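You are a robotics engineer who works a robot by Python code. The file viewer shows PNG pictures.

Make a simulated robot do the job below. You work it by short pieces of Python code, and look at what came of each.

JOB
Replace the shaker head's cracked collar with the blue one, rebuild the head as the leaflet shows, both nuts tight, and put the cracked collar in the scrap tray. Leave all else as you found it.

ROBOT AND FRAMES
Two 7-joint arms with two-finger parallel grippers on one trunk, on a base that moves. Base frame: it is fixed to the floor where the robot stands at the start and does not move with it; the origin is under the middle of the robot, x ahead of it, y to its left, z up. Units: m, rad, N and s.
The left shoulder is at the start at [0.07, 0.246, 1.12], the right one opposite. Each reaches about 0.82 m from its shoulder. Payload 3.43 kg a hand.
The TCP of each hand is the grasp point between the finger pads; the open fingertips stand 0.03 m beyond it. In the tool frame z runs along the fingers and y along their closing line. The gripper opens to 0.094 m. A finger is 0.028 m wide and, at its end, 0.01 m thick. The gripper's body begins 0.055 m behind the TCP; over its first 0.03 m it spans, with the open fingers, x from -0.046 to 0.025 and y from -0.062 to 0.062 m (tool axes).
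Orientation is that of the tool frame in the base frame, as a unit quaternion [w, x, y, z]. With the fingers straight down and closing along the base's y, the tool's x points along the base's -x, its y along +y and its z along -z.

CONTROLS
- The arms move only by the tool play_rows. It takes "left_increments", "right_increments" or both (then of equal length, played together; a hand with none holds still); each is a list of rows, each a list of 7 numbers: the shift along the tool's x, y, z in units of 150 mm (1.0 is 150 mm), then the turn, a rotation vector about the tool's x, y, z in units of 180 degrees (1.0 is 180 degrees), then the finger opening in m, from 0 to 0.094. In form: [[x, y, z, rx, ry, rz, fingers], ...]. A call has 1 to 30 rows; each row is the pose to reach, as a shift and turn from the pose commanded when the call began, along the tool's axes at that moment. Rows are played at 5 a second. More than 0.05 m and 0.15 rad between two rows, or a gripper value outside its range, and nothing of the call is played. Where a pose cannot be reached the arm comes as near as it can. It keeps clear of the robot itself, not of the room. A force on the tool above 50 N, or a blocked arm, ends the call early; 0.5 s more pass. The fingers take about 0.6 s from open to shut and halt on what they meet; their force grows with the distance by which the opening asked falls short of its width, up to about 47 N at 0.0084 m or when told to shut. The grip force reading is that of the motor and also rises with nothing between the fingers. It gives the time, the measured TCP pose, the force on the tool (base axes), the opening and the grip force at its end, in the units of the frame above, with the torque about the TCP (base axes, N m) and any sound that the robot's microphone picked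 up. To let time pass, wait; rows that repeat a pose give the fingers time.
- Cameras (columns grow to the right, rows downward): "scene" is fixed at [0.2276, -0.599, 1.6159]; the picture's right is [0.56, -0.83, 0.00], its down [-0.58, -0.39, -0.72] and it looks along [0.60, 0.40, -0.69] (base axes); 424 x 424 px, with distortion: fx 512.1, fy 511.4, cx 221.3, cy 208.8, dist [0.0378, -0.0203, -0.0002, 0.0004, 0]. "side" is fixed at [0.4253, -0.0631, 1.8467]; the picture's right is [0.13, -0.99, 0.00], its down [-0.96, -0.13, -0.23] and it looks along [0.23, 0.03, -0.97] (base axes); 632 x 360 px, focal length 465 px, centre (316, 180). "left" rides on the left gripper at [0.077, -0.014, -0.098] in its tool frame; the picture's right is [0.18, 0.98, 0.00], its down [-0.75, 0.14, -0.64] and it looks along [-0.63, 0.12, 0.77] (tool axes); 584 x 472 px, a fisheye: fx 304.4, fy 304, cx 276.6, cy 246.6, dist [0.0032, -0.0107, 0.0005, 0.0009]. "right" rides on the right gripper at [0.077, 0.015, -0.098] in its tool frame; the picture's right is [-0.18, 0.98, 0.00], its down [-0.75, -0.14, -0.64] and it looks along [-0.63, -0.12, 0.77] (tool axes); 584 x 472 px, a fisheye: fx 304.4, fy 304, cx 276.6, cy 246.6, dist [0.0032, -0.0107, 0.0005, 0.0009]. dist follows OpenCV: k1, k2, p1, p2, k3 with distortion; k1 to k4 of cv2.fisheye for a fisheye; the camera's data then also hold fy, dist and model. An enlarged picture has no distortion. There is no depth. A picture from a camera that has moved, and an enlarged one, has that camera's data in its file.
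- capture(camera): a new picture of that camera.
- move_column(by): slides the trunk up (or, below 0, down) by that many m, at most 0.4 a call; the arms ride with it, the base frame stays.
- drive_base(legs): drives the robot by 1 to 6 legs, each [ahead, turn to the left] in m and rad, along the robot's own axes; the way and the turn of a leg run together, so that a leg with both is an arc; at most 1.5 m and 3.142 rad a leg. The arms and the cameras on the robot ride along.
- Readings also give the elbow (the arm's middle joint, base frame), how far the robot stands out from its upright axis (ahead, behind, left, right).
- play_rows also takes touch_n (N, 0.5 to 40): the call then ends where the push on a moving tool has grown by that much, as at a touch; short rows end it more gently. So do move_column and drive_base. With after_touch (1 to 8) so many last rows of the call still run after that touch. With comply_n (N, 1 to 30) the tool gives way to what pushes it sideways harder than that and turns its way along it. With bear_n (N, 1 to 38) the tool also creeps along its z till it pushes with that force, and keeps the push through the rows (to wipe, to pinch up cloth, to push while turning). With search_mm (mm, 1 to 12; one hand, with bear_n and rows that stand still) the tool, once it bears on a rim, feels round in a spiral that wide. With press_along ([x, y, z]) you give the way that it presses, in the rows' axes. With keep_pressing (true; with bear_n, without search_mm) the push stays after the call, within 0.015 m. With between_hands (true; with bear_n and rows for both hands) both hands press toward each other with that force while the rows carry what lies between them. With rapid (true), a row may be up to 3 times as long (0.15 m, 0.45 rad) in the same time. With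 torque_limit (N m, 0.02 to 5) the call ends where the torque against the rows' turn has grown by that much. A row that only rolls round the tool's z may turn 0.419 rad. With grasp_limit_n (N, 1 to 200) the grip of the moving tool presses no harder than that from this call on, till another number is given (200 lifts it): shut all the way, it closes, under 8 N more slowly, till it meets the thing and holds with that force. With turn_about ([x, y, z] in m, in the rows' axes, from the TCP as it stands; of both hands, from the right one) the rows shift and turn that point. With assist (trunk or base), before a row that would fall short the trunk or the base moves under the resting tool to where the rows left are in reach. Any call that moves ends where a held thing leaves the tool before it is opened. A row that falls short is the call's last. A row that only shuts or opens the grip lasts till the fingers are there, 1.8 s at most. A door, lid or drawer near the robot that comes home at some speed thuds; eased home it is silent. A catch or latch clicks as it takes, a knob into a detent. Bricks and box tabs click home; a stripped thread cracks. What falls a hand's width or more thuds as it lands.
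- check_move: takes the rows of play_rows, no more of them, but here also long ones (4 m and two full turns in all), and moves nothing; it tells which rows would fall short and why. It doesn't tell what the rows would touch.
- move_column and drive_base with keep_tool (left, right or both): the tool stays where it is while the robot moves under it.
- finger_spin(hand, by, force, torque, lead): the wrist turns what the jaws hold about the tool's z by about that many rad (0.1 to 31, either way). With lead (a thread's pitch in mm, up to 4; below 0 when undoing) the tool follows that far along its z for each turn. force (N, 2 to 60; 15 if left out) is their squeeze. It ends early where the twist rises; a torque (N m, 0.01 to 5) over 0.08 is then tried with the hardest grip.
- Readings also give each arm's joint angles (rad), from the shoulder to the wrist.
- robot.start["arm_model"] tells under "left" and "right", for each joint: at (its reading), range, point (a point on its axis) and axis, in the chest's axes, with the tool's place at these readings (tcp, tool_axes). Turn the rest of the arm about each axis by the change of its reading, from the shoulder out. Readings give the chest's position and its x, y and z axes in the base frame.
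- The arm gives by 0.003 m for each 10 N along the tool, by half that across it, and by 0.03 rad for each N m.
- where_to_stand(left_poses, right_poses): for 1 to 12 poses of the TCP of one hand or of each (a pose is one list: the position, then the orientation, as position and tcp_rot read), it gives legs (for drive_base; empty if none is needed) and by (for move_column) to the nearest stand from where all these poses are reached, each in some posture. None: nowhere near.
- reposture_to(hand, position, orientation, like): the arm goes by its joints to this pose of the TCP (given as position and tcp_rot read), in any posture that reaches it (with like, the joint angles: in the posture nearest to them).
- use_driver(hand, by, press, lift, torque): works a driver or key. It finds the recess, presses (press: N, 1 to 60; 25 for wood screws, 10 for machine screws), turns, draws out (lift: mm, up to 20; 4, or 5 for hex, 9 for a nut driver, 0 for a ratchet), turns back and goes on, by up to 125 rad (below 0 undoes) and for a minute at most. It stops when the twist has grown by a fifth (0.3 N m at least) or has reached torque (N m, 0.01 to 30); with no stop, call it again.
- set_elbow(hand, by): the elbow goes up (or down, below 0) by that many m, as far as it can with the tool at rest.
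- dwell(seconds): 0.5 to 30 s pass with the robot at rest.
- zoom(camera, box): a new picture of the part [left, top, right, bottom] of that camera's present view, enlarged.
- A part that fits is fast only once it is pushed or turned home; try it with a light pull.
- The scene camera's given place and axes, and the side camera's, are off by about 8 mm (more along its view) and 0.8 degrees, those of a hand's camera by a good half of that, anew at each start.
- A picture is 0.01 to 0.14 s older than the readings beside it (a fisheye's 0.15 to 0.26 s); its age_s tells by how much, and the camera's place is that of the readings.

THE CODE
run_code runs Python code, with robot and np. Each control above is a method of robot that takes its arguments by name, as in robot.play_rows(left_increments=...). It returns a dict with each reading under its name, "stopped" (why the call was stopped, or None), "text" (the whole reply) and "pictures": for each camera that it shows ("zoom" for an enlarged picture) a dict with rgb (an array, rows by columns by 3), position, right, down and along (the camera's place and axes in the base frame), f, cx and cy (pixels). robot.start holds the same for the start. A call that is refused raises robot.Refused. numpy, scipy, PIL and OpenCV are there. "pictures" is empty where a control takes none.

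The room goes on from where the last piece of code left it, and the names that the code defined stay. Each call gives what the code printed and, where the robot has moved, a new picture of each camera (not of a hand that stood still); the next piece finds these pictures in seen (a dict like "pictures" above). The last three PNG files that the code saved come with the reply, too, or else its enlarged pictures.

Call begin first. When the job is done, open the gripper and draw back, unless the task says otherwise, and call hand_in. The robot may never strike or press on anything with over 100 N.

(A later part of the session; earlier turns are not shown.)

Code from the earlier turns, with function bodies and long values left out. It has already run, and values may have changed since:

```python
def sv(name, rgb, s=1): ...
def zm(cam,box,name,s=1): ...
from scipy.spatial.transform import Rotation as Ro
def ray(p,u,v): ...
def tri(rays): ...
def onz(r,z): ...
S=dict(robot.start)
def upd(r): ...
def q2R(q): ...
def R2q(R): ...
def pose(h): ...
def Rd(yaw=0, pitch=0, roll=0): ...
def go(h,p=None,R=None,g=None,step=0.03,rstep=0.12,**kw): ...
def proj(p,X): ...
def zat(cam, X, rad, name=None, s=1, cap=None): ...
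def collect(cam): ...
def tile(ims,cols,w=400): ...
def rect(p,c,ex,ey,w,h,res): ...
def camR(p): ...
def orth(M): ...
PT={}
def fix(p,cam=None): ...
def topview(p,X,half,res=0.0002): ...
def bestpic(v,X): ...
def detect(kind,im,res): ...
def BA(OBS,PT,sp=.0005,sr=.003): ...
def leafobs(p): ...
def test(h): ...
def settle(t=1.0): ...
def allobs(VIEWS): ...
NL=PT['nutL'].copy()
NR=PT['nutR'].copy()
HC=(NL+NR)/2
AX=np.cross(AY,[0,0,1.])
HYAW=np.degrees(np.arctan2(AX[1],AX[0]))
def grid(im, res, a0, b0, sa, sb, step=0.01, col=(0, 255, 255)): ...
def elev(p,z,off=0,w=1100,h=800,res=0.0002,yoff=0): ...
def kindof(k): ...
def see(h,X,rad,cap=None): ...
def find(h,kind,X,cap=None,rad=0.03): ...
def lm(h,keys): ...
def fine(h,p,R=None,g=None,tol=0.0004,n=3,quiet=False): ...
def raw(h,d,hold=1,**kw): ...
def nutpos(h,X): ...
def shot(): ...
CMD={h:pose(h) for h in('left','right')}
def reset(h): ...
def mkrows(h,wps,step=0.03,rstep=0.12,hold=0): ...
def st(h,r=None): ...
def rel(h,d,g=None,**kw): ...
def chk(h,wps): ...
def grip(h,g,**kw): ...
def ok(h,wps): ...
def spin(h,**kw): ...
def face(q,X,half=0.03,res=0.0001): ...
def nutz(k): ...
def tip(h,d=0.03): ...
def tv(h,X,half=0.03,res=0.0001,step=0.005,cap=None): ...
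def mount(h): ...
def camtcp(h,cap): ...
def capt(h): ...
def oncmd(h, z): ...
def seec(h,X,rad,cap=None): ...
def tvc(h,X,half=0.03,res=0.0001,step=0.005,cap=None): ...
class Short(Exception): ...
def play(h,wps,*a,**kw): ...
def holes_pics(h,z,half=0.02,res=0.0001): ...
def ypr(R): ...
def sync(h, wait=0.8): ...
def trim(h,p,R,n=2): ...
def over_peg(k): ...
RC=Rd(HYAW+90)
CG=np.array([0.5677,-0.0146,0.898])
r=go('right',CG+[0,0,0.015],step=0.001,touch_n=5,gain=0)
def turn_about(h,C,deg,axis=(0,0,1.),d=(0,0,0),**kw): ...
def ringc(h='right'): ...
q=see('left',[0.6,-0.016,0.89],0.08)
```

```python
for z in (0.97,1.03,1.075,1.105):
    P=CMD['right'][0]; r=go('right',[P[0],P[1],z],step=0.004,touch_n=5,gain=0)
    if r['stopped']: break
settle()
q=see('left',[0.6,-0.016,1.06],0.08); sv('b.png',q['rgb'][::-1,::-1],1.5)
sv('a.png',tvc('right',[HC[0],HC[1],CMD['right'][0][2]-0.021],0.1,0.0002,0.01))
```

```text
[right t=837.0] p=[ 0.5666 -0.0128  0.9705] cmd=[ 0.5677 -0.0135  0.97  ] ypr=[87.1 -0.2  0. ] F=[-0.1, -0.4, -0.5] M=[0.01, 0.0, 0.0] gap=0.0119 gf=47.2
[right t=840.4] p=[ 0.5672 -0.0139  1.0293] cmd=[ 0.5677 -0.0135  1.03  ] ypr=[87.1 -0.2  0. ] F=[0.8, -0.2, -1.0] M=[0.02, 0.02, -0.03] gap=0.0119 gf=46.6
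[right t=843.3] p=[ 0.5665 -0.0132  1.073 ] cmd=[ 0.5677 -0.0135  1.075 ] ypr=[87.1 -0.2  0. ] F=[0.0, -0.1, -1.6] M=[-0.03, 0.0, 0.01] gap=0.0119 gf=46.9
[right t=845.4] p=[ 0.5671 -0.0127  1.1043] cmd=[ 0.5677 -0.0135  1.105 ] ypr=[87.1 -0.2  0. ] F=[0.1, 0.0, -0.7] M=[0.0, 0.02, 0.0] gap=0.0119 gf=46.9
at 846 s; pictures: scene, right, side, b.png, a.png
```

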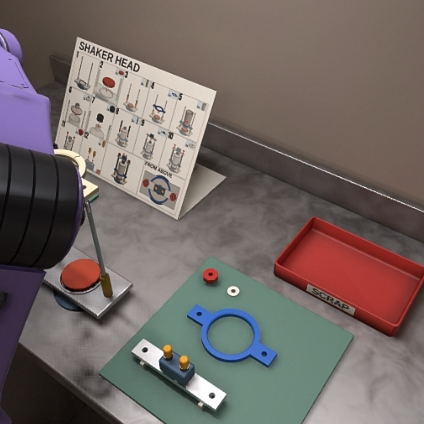

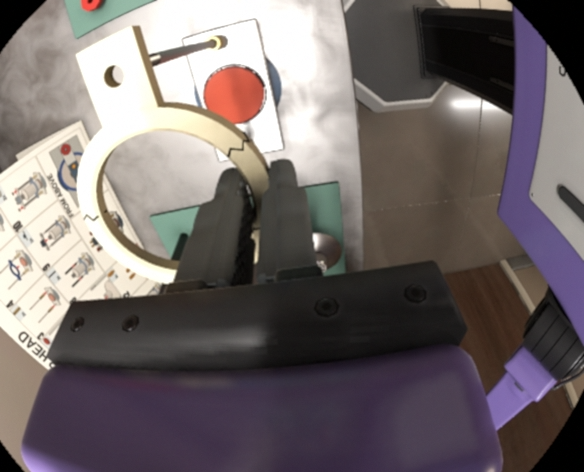

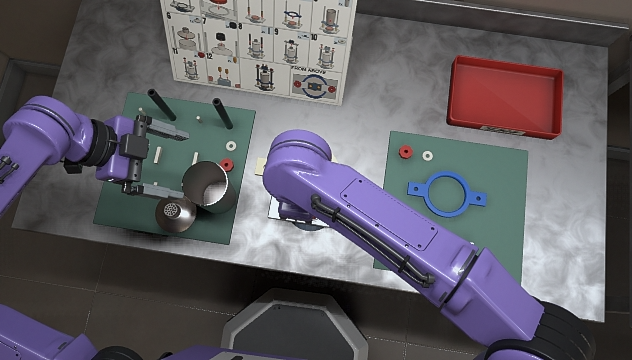

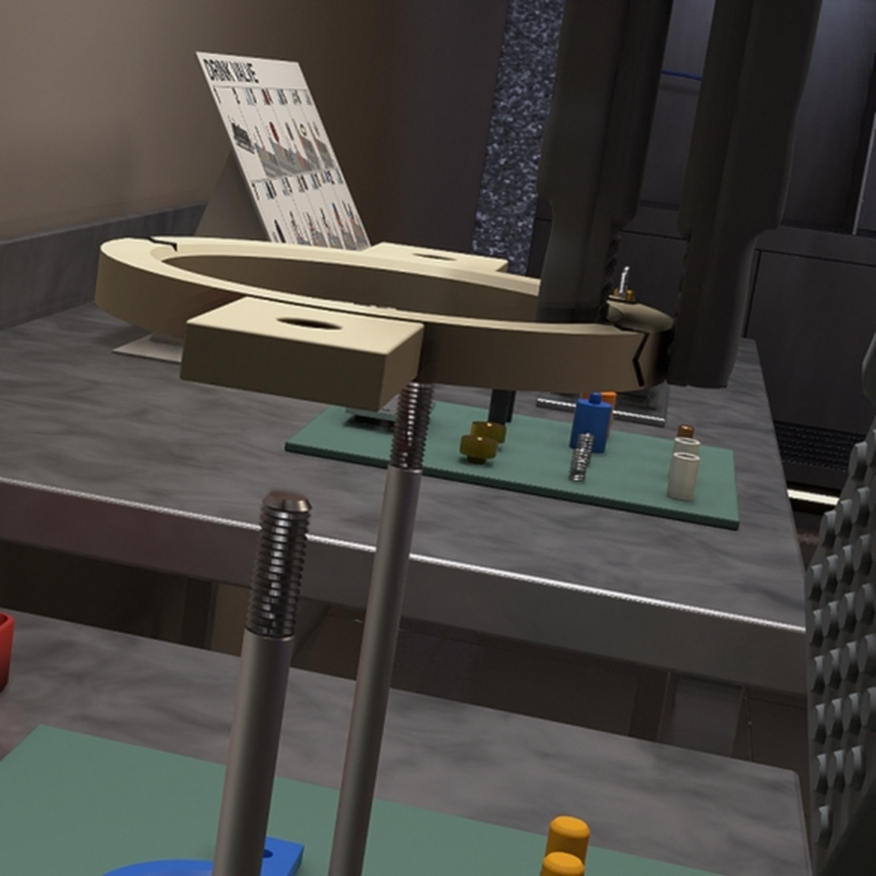

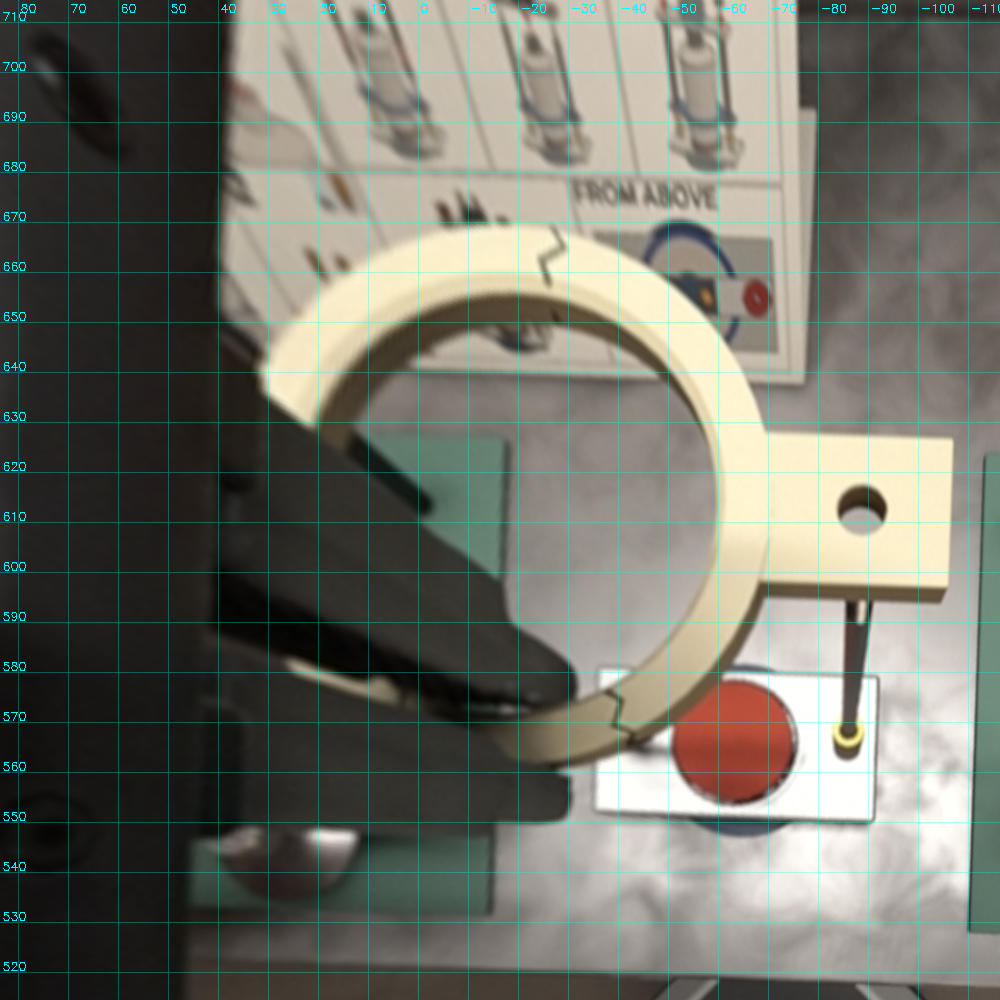

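```python
COLREF=CMD['right']; REFPIC=seec('right',[HC[0],HC[1],COLREF[0][2]-0.021],0.12)
rel('right',[0,0,0.03],step=0.015,quiet=True)
go('right',[0.66,-0.30,1.135],RC,step=0.025,quiet=True); go('right',[0.74,-0.40,1.03],RC,step=0.025,quiet=True); settle()
cap=capt('side'); q=see('side',[0.94,-0.445,0.8],0.17,cap); a=grid(topview(q,[0.94,-0.445,0.818],0.17,0.0005),0.0005,-0.445,0.94,-1,-1,0.02)
q=see('right',[0.94,-0.445,0.8],0.17); b=grid(topview(q,[0.94,-0.445,0.818],0.17,0.0005),0.0005,-0.445,0.94,-1,-1,0.02)
sv('a.png',np.hstack([a,b]))
r=robot.where_to_stand(right_poses=[[0.89,-0.44,z,*R2q(RC)] for z in (0.82,0.95)]); print(r['text'])
```

```text
legs: [[0.225, 0.0]]
by: 0.0
at 854 s; pictures: scene, right, side, a.png
```

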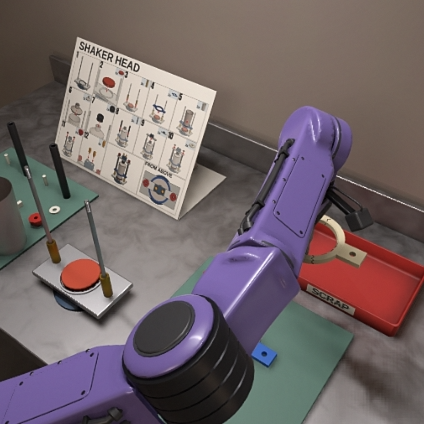

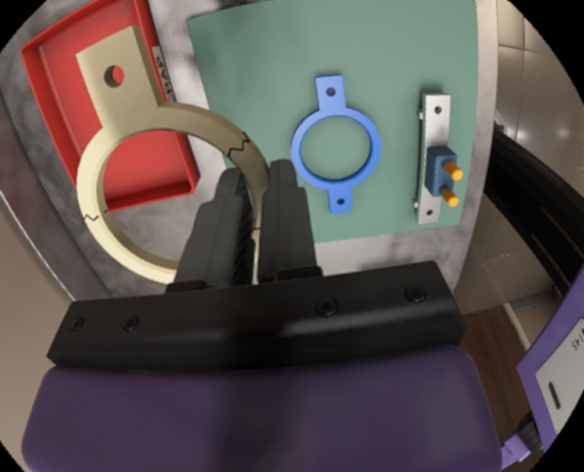

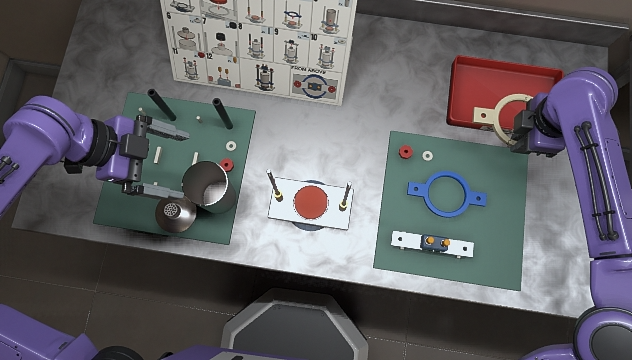

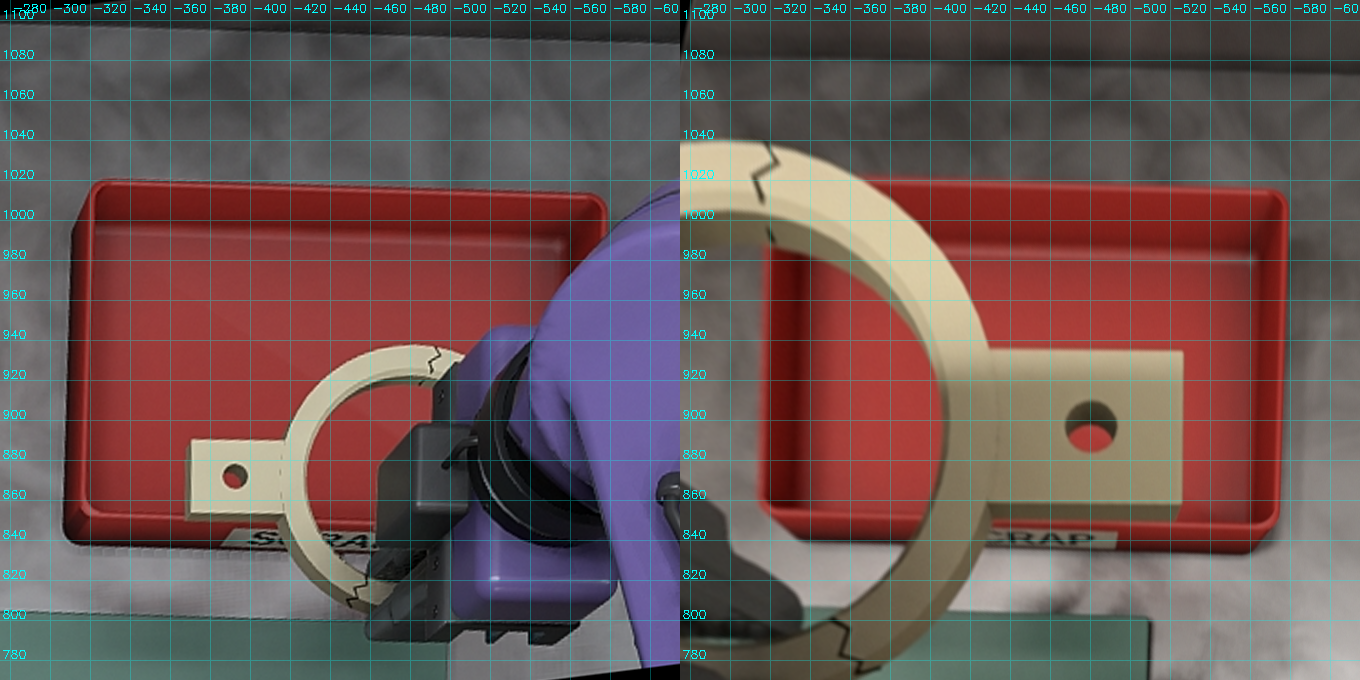

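```python
r=upd(robot.drive_base(legs=[[0.09,0]])); reset('left'); reset('right'); st('right',r); print(S['robot x, y, heading'],S['chest position'])
RS=Rd(HYAW+89)
if ok('right',[([0.888,-0.438,0.9],RS,None),([0.888,-0.438,0.815],RS,None)]):
    go('right',[0.888,-0.438,0.89],RS,step=0.02); settle()
    q=see('side',[0.94,-0.445,0.83],0.17); sv('a.png',q['rgb'],2)
```

```text
[right t=855.3] p=[ 0.8301 -0.3994  1.0305] cmd=[ 0.8301 -0.3994  1.0305] ypr=[88.4 -0.1 -0.2] F=[-0.2, -0.5, -1.1] M=[-0.03, 0.02, 0.02] gap=0.0119 gf=47.1
[0.2569, 0.0005, -0.001] [0.2582, -0.0001, 1.0798]
every row is in reach
[right t=857.4] p=[ 0.8869 -0.4382  0.8896] cmd=[ 0.8877 -0.4381  0.8899] ypr=[87.4  0.2 -0. ] F=[0.5, 0.8, -1.2] M=[0.0, 0.05, -0.02] gap=0.0119 gf=47.4
at 858 s; pictures: scene, right, left, side, a.png
```

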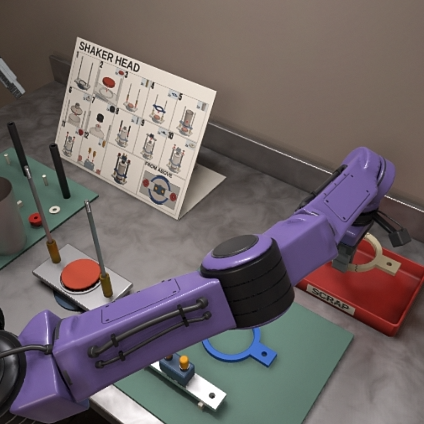

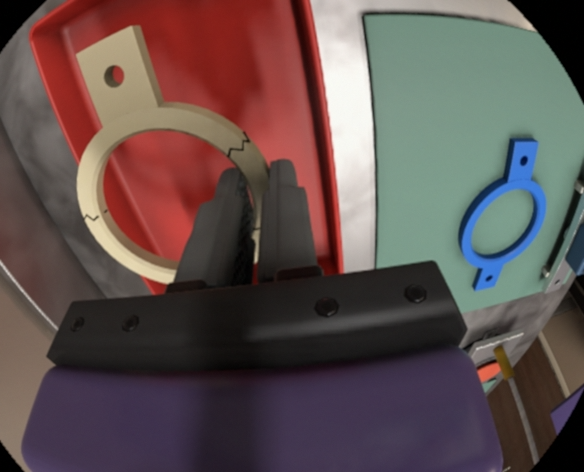

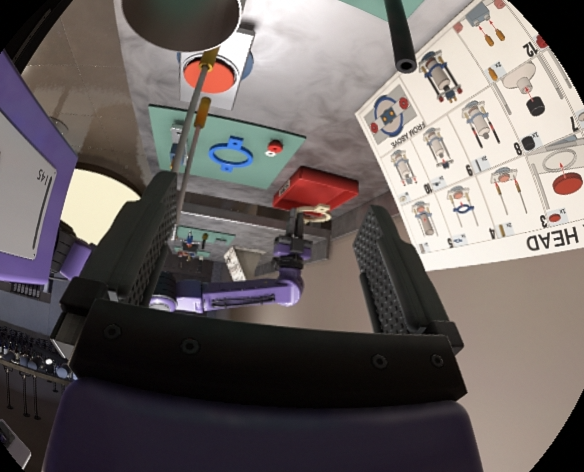

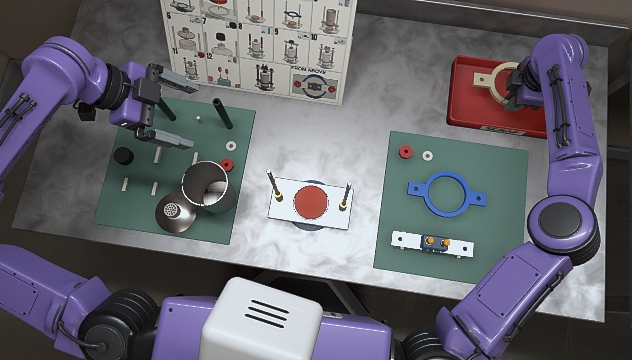

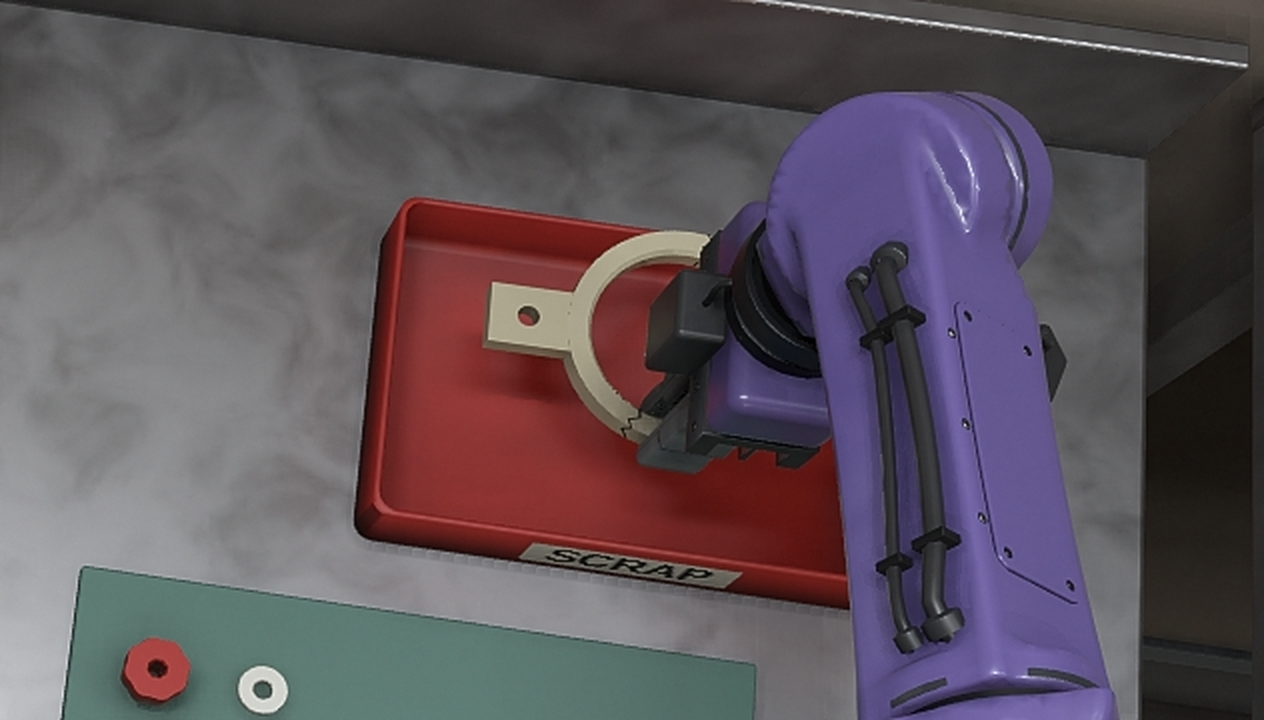

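```python
r=go('right',[0.889,-0.439,0.835],RS,step=0.005,touch_n=3); assert not r['stopped']
r=go('right',[0.889,-0.439,0.808],RS,step=0.001,touch_n=3); assert r['stopped']
grip('right',0.024); rel('right',[0,0,0.06],step=0.01,quiet=True); settle()
q=see('right',[0.935,-0.44,0.79],0.13); sv('a.png',q['rgb'])
go('right',[0.8,-0.38,1.05],RC,quiet=True)
r=upd(robot.drive_base(legs=[[-0.09,0]])); reset('left'); reset('right'); st('right',r); print(S['robot x, y, heading'],S['chest position'])
settle(); lm('right',['holeL','holeR'])
```

```text
[right t=861.1] p=[ 0.891  -0.44    0.8337] cmd=[ 0.8896 -0.4393  0.8346] ypr=[87.4  0.2  0.1] F=[0.2, 0.5, -0.5] M=[-0.02, 0.05, 0.01] gap=0.0119 gf=47.1
[right t=866.4] p=[ 0.8893 -0.4394  0.8137] cmd=[ 0.8893 -0.4394  0.8137] ypr=[87.2 -0.  -0.3] F=[0.1, 0.0, 1.2] M=[-0.02, 0.01, -0.01] gap=0.0119 gf=47.0 STOP=stopped in row 24 (right hand): the force on the tool changed by as much as was asked; the commanded pose now lies on the row's line, as far along as the tool got
   > stopped in row 24 (right hand): the force on the tool changed by as much as was asked; the commanded pose now lies on the row's line, as far along as the tool got
[right t=867.5] p=[ 0.8896 -0.4392  0.8135] cmd=[ 0.8893 -0.4394  0.8137] ypr=[87.2  0.3  0.2] F=[0.1, -0.2, -0.4] M=[0.01, -0.04, 0.01] gap=0.0242 gf=0.0
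[right t=874.0] p=[ 0.711 -0.379  1.05 ] cmd=[ 0.711 -0.379  1.05 ] ypr=[88.2 -0.1  0.6] F=[-0.9, 0.1, -0.1] M=[-0.01, 0.04, -0.05] gap=0.0242 gf=0.1
[0.1693, 0.0003, -0.0] [0.1698, -0.0001, 1.0783]
   right holeL None
   right holeR [-0.4  0.8  0. ]
at 875 s; pictures: scene, right, left, side, a.png
```

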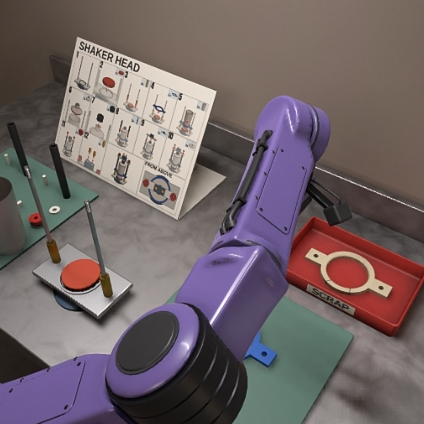

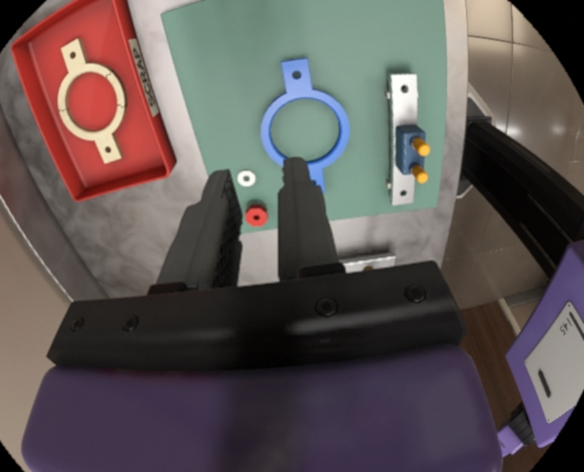

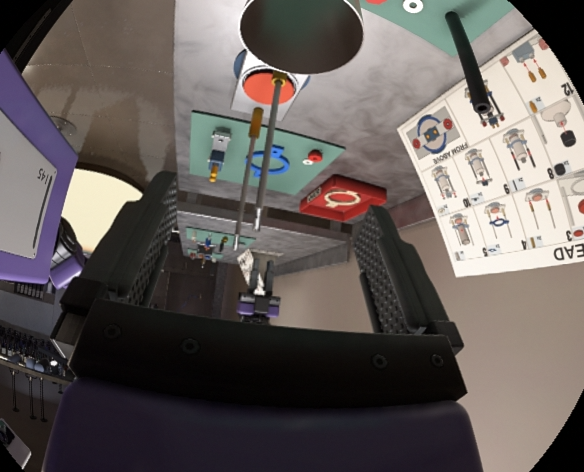

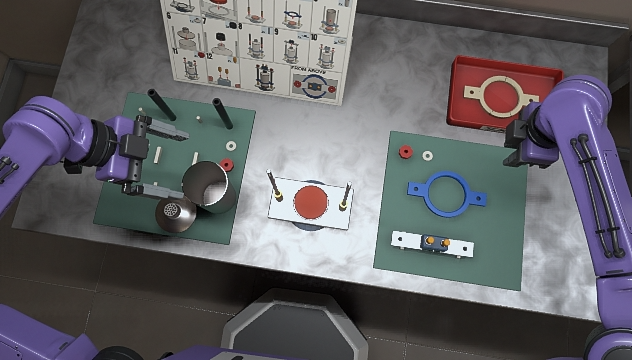

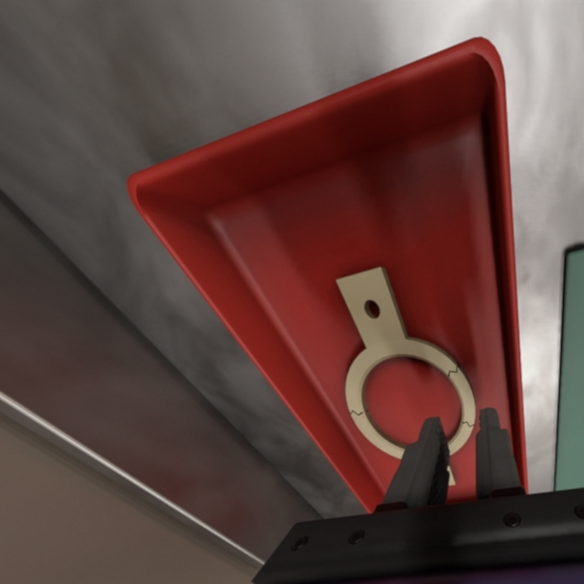

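```python
BC=(PT['holeL']+PT['holeR'])/2; BG=BC-0.047*AX; print(BC,BG)
go('right',[BG[0],BG[1],0.95],RC,0.026,quiet=True); settle()
sv('b.png',tvc('right',BC,0.1,0.0002,0.01))
trim('right',[BG[0],BG[1],0.855],RC,2)
sv('a.png',tvc('right',BC,0.1,0.0002,0.01))
q=see('left',[0.6,-0.32,0.86],0.09); sv('c.png',q['rgb'][::-1,::-1],1.5)
```

```text
[ 0.6781 -0.3245  0.7975] [ 0.6312 -0.3231  0.7975]
  trim right cam [ 0.6325 -0.3223  0.8553] [88.15  0.05  0.04] read [ 0.6314 -0.3228  0.856 ] [88.22  0.    0.  ]
at 882 s; pictures: scene, right, side, b.png, a.png, c.png
```

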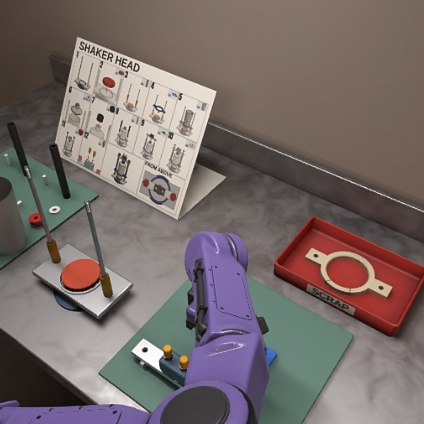

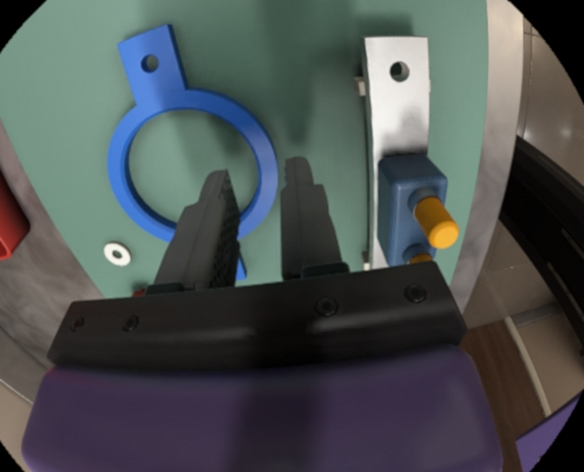

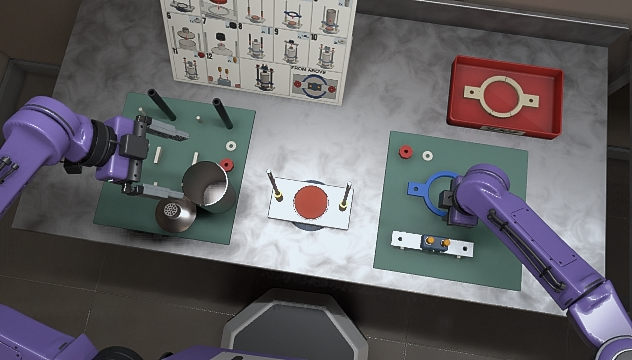

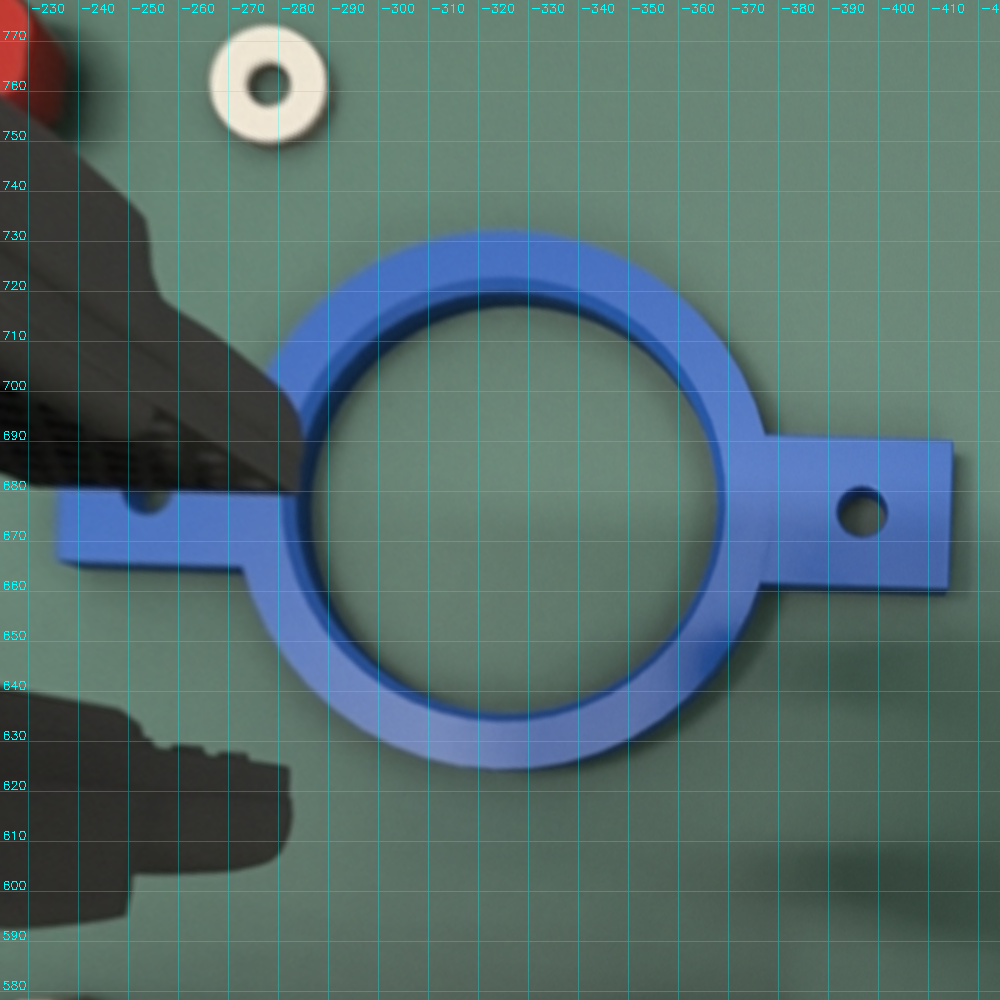

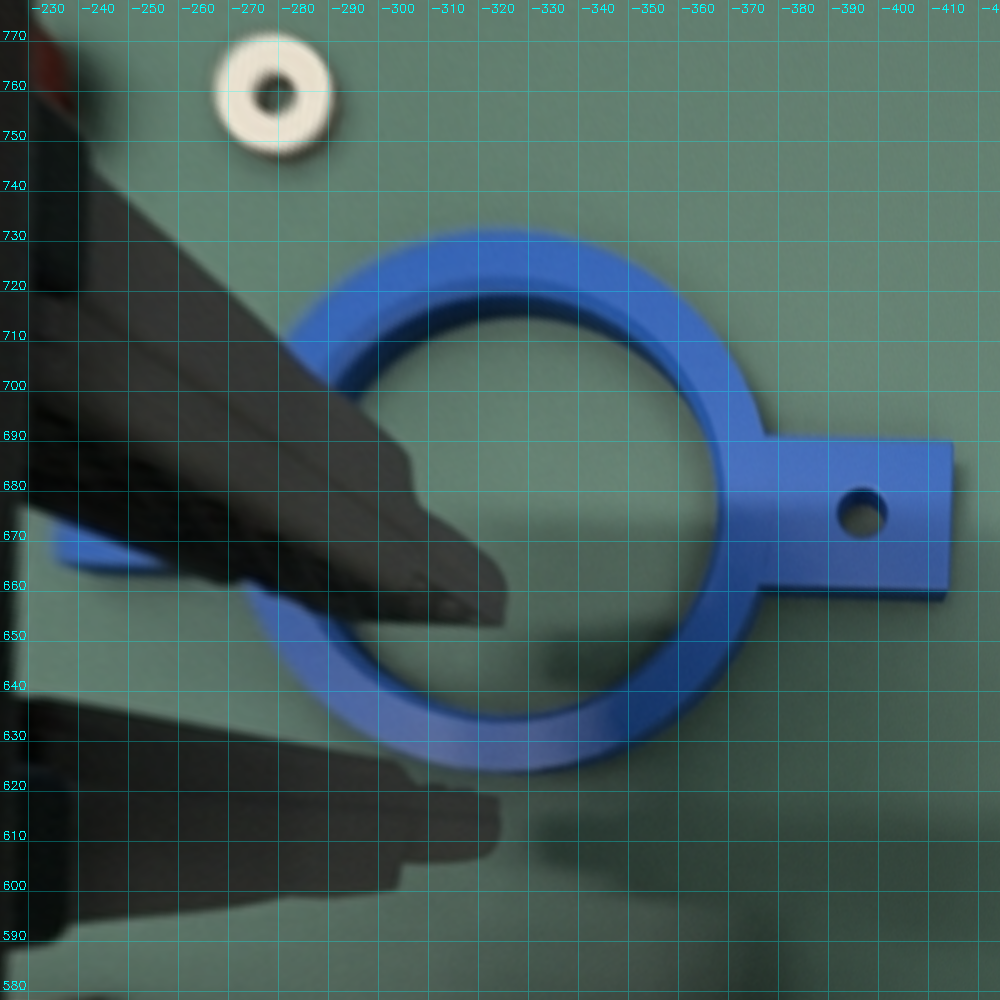

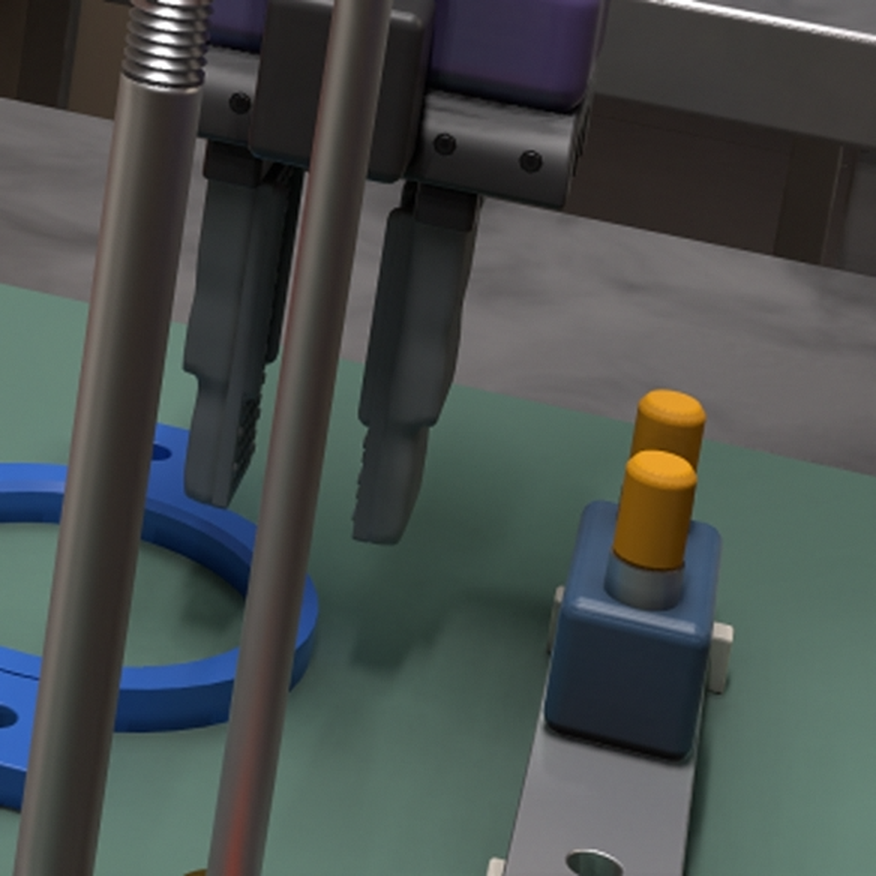

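```python
r=go('right',[0.6314,-0.3234,0.828],RC,step=0.004,touch_n=3,gain=0); assert not r['stopped']
r=go('right',[0.6314,-0.3234,0.812],RC,step=0.001,touch_n=3,gain=0); assert r['stopped']
CMD['right']=(np.array([0.6314,-0.3234,CMD['right'][0][2]]),RC)
rel('right',[0,0,0.0006],quiet=True)
play('right',[(None,None,0.018),(None,None,0.018),(None,None,0.0)],hold=3); settle(); st('right'); BG=CMD['right'][0].copy()
go('right',BG+[0,0,0.02],step=0.004,gain=0); go('right',BG+[0,0,0.09],step=0.015,gain=0); settle()
sv('a.png',tvc('right',[BC[0],BC[1],CMD['right'][0][2]-0.021],0.1,0.0002,0.01))
q=see('left',[0.66,-0.32,0.89],0.09); sv('c.png',q['rgb'][::-1,::-1],1.5)
```

```text
[right t=883.6] p=[ 0.6317 -0.3225  0.829 ] cmd=[ 0.6314 -0.3234  0.828 ] ypr=[88.2  0.   0. ] F=[-0.5, 1.1, 0.5] M=[0.02, 0.01, 0.0] gap=0.0262 gf=0.0
[right t=886.9] p=[ 0.632  -0.3233  0.8193] cmd=[ 0.632  -0.3233  0.8193] ypr=[88.2 -0.1 -0.1] F=[-1.2, -0.5, 0.0] M=[0.0, 0.0, 0.01] gap=0.0262 gf=0.1 STOP=stopped in row 14 (right hand): the force on the tool changed by as much as was asked; the commanded pose now lies on the row's line, as far along as the tool got
   > stopped in row 14 (right hand): the force on the tool changed by as much as was asked; the commanded pose now lies on the row's line, as far along as the tool got
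[right t=888.9] p=[ 0.6307 -0.3233  0.8187] cmd=[ 0.6314 -0.3234  0.8199] ypr=[88.9  0.1  0.1] F=[0.3, -0.3, 0.9] M=[-0.02, 0.04, -0.02] gap=0.0121 gf=46.9
[right t=889.9] p=[ 0.6307 -0.3233  0.8187] cmd=[ 0.6314 -0.3234  0.8199] ypr=[88.9  0.1  0.1] F=[0.7, 0.0, 0.5] M=[0.03, 0.02, 0.02] gap=0.0121 gf=46.8
[right t=891.5] p=[ 0.6311 -0.3222  0.8396] cmd=[ 0.6314 -0.3234  0.8399] ypr=[88.9  0.1  0.1] F=[0.3, 0.7, -1.5] M=[0.02, 0.03, 0.0] gap=0.012 gf=47.7
[right t=892.9] p=[ 0.6313 -0.3225  0.9079] cmd=[ 0.6314 -0.3234  0.9099] ypr=[88.9  0.1  0.1] F=[0.2, -0.9, -0.8] M=[0.0, 0.0, 0.01] gap=0.012 gf=47.1
at 894 s; pictures: scene, right, side, a.png, c.png
```

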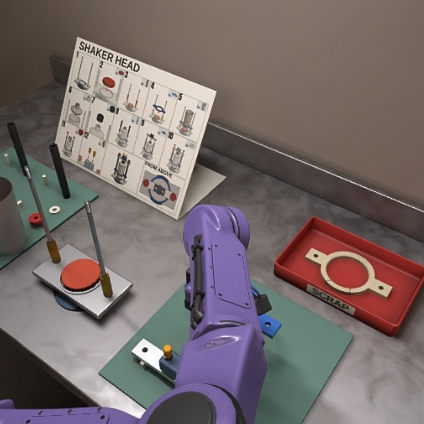

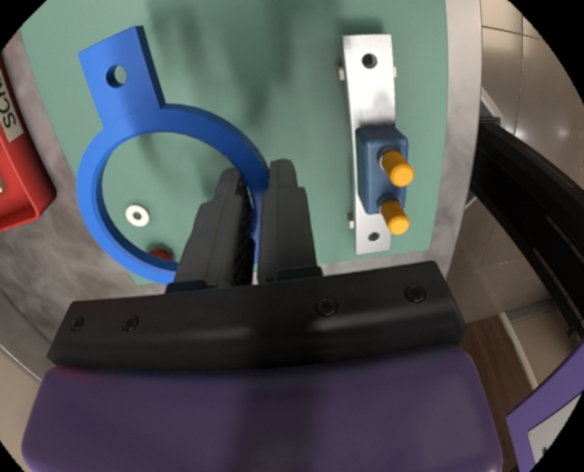

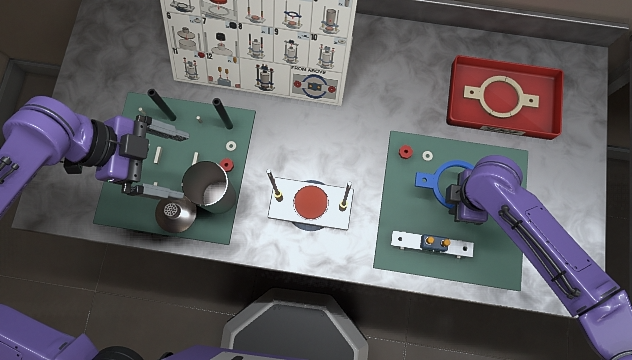

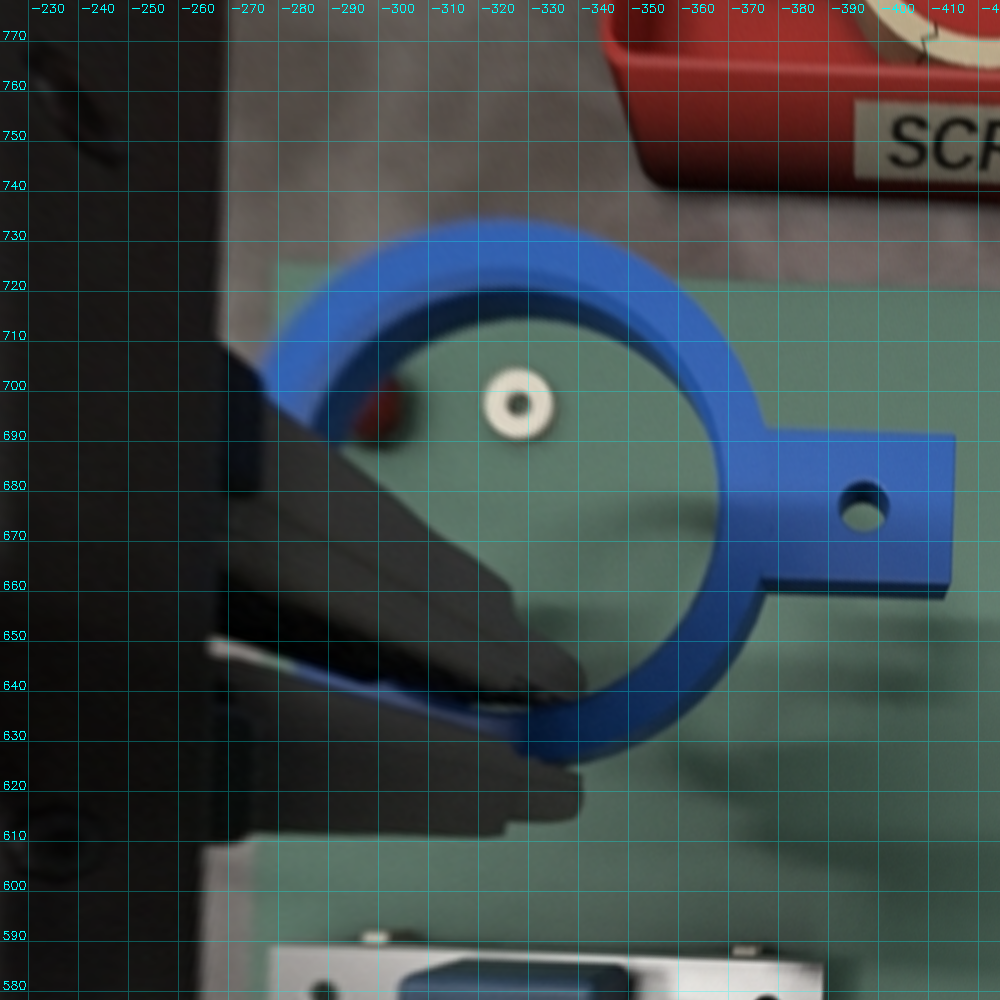

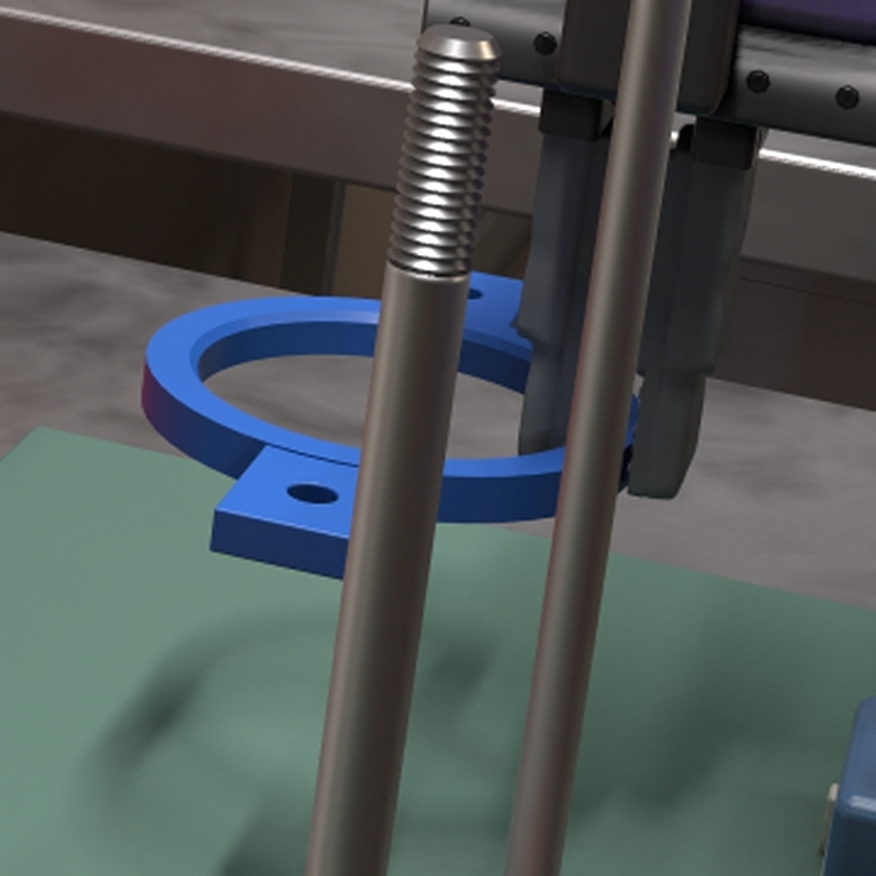

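```python
go('right',[0.62,-0.3,1.135],RC,step=0.025,quiet=True)
T0=np.array([HC[0],HC[1],0])-0.047*AX
go('right',[T0[0],T0[1],1.135],RC,step=0.025,quiet=True)
upd(robot.set_elbow(hand='right',by=0.05)); print(S['right_elbow'])
trim('right',[T0[0],T0[1],1.10],RC,2)
def lookcollar():
    zt_=CMD['right'][0][2]-0.0215
    cap=capt('right'); a=tvc('right',[NR[0],NR[1],zt_],0.025,cap=cap); b=tvc('right',[NR[0]-0.012,NR[1],1.03],0.025,cap=cap)
    sv('a.png',np.hstack([a,b]))
    cap=capt('left'); ims=[]
    for X in (NL,NR):
        q=see('left',[X[0],X[1],1.065],0.03,cap); ims.append(face(q,[X[0],X[1],1.065],0.025,0.00007))
    sv('b.png',np.hstack(ims)); print(q['position'])
lookcollar()
```

```text
[0.3316, -0.2584, 1.3551]
  trim right cam [ 0.567  -0.0157  1.0993] [88.21  0.12 -0.1 ] read [ 0.5671 -0.0155  1.1002] [88.22  0.    0.  ]
[0.5717 0.3437 1.1239]
at 905 s; pictures: scene, right, side, a.png, b.png
```

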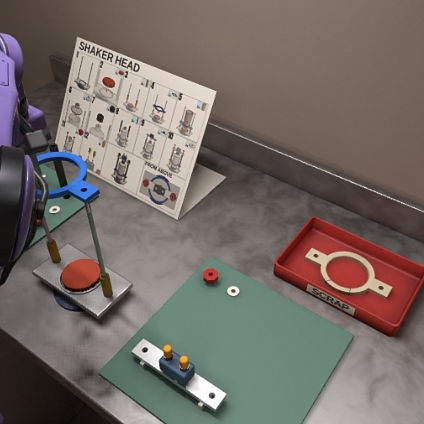

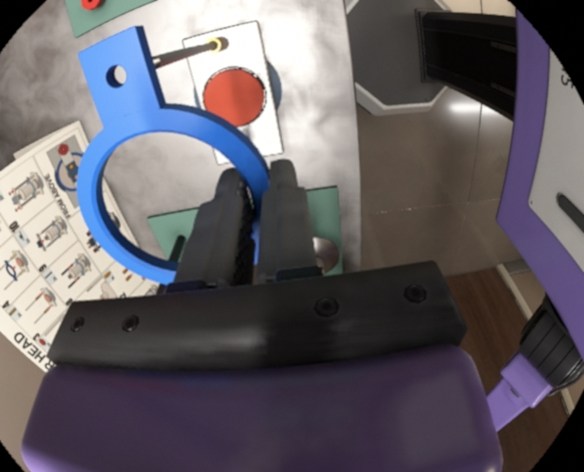

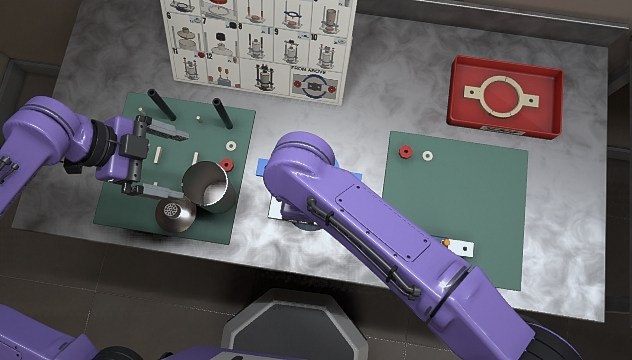

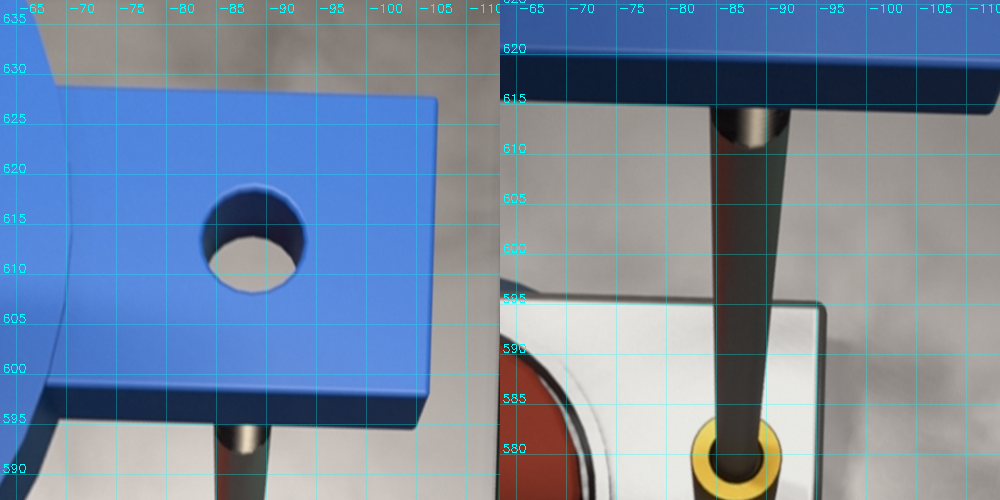

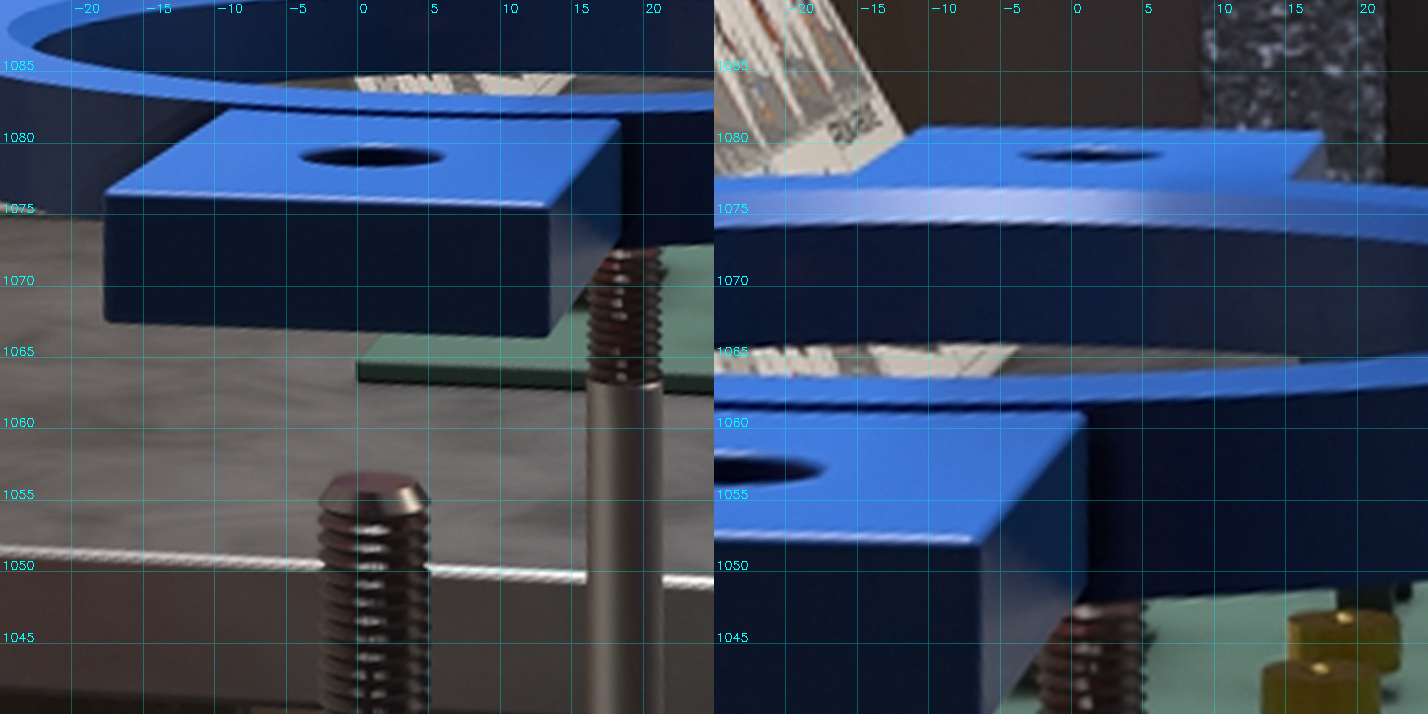

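```python
P=CMD['right'][0]+[0,0.0003,0]
r=go('right',[P[0],P[1],1.072],step=0.001,touch_n=4,gain=0); settle(); st('right')
lookcollar()
```

```text
[right t=910.8] p=[ 0.5672 -0.015   1.0709] cmd=[ 0.5675 -0.0147  1.072 ] ypr=[88.2  0.   0. ] F=[1.0, 0.3, -0.9] M=[0.02, 0.03, 0.01] gap=0.012 gf=46.8
[right t=911.8] p=[ 0.5671 -0.015   1.0708] cmd=[ 0.5675 -0.0147  1.072 ] ypr=[88.2  0.   0. ] F=[-0.3, -0.5, -0.1] M=[0.01, 0.06, -0.01] gap=0.012 gf=47.1
[0.5718 0.3436 1.1239]
at 912 s; pictures: scene, right, side, a.png, b.png
```

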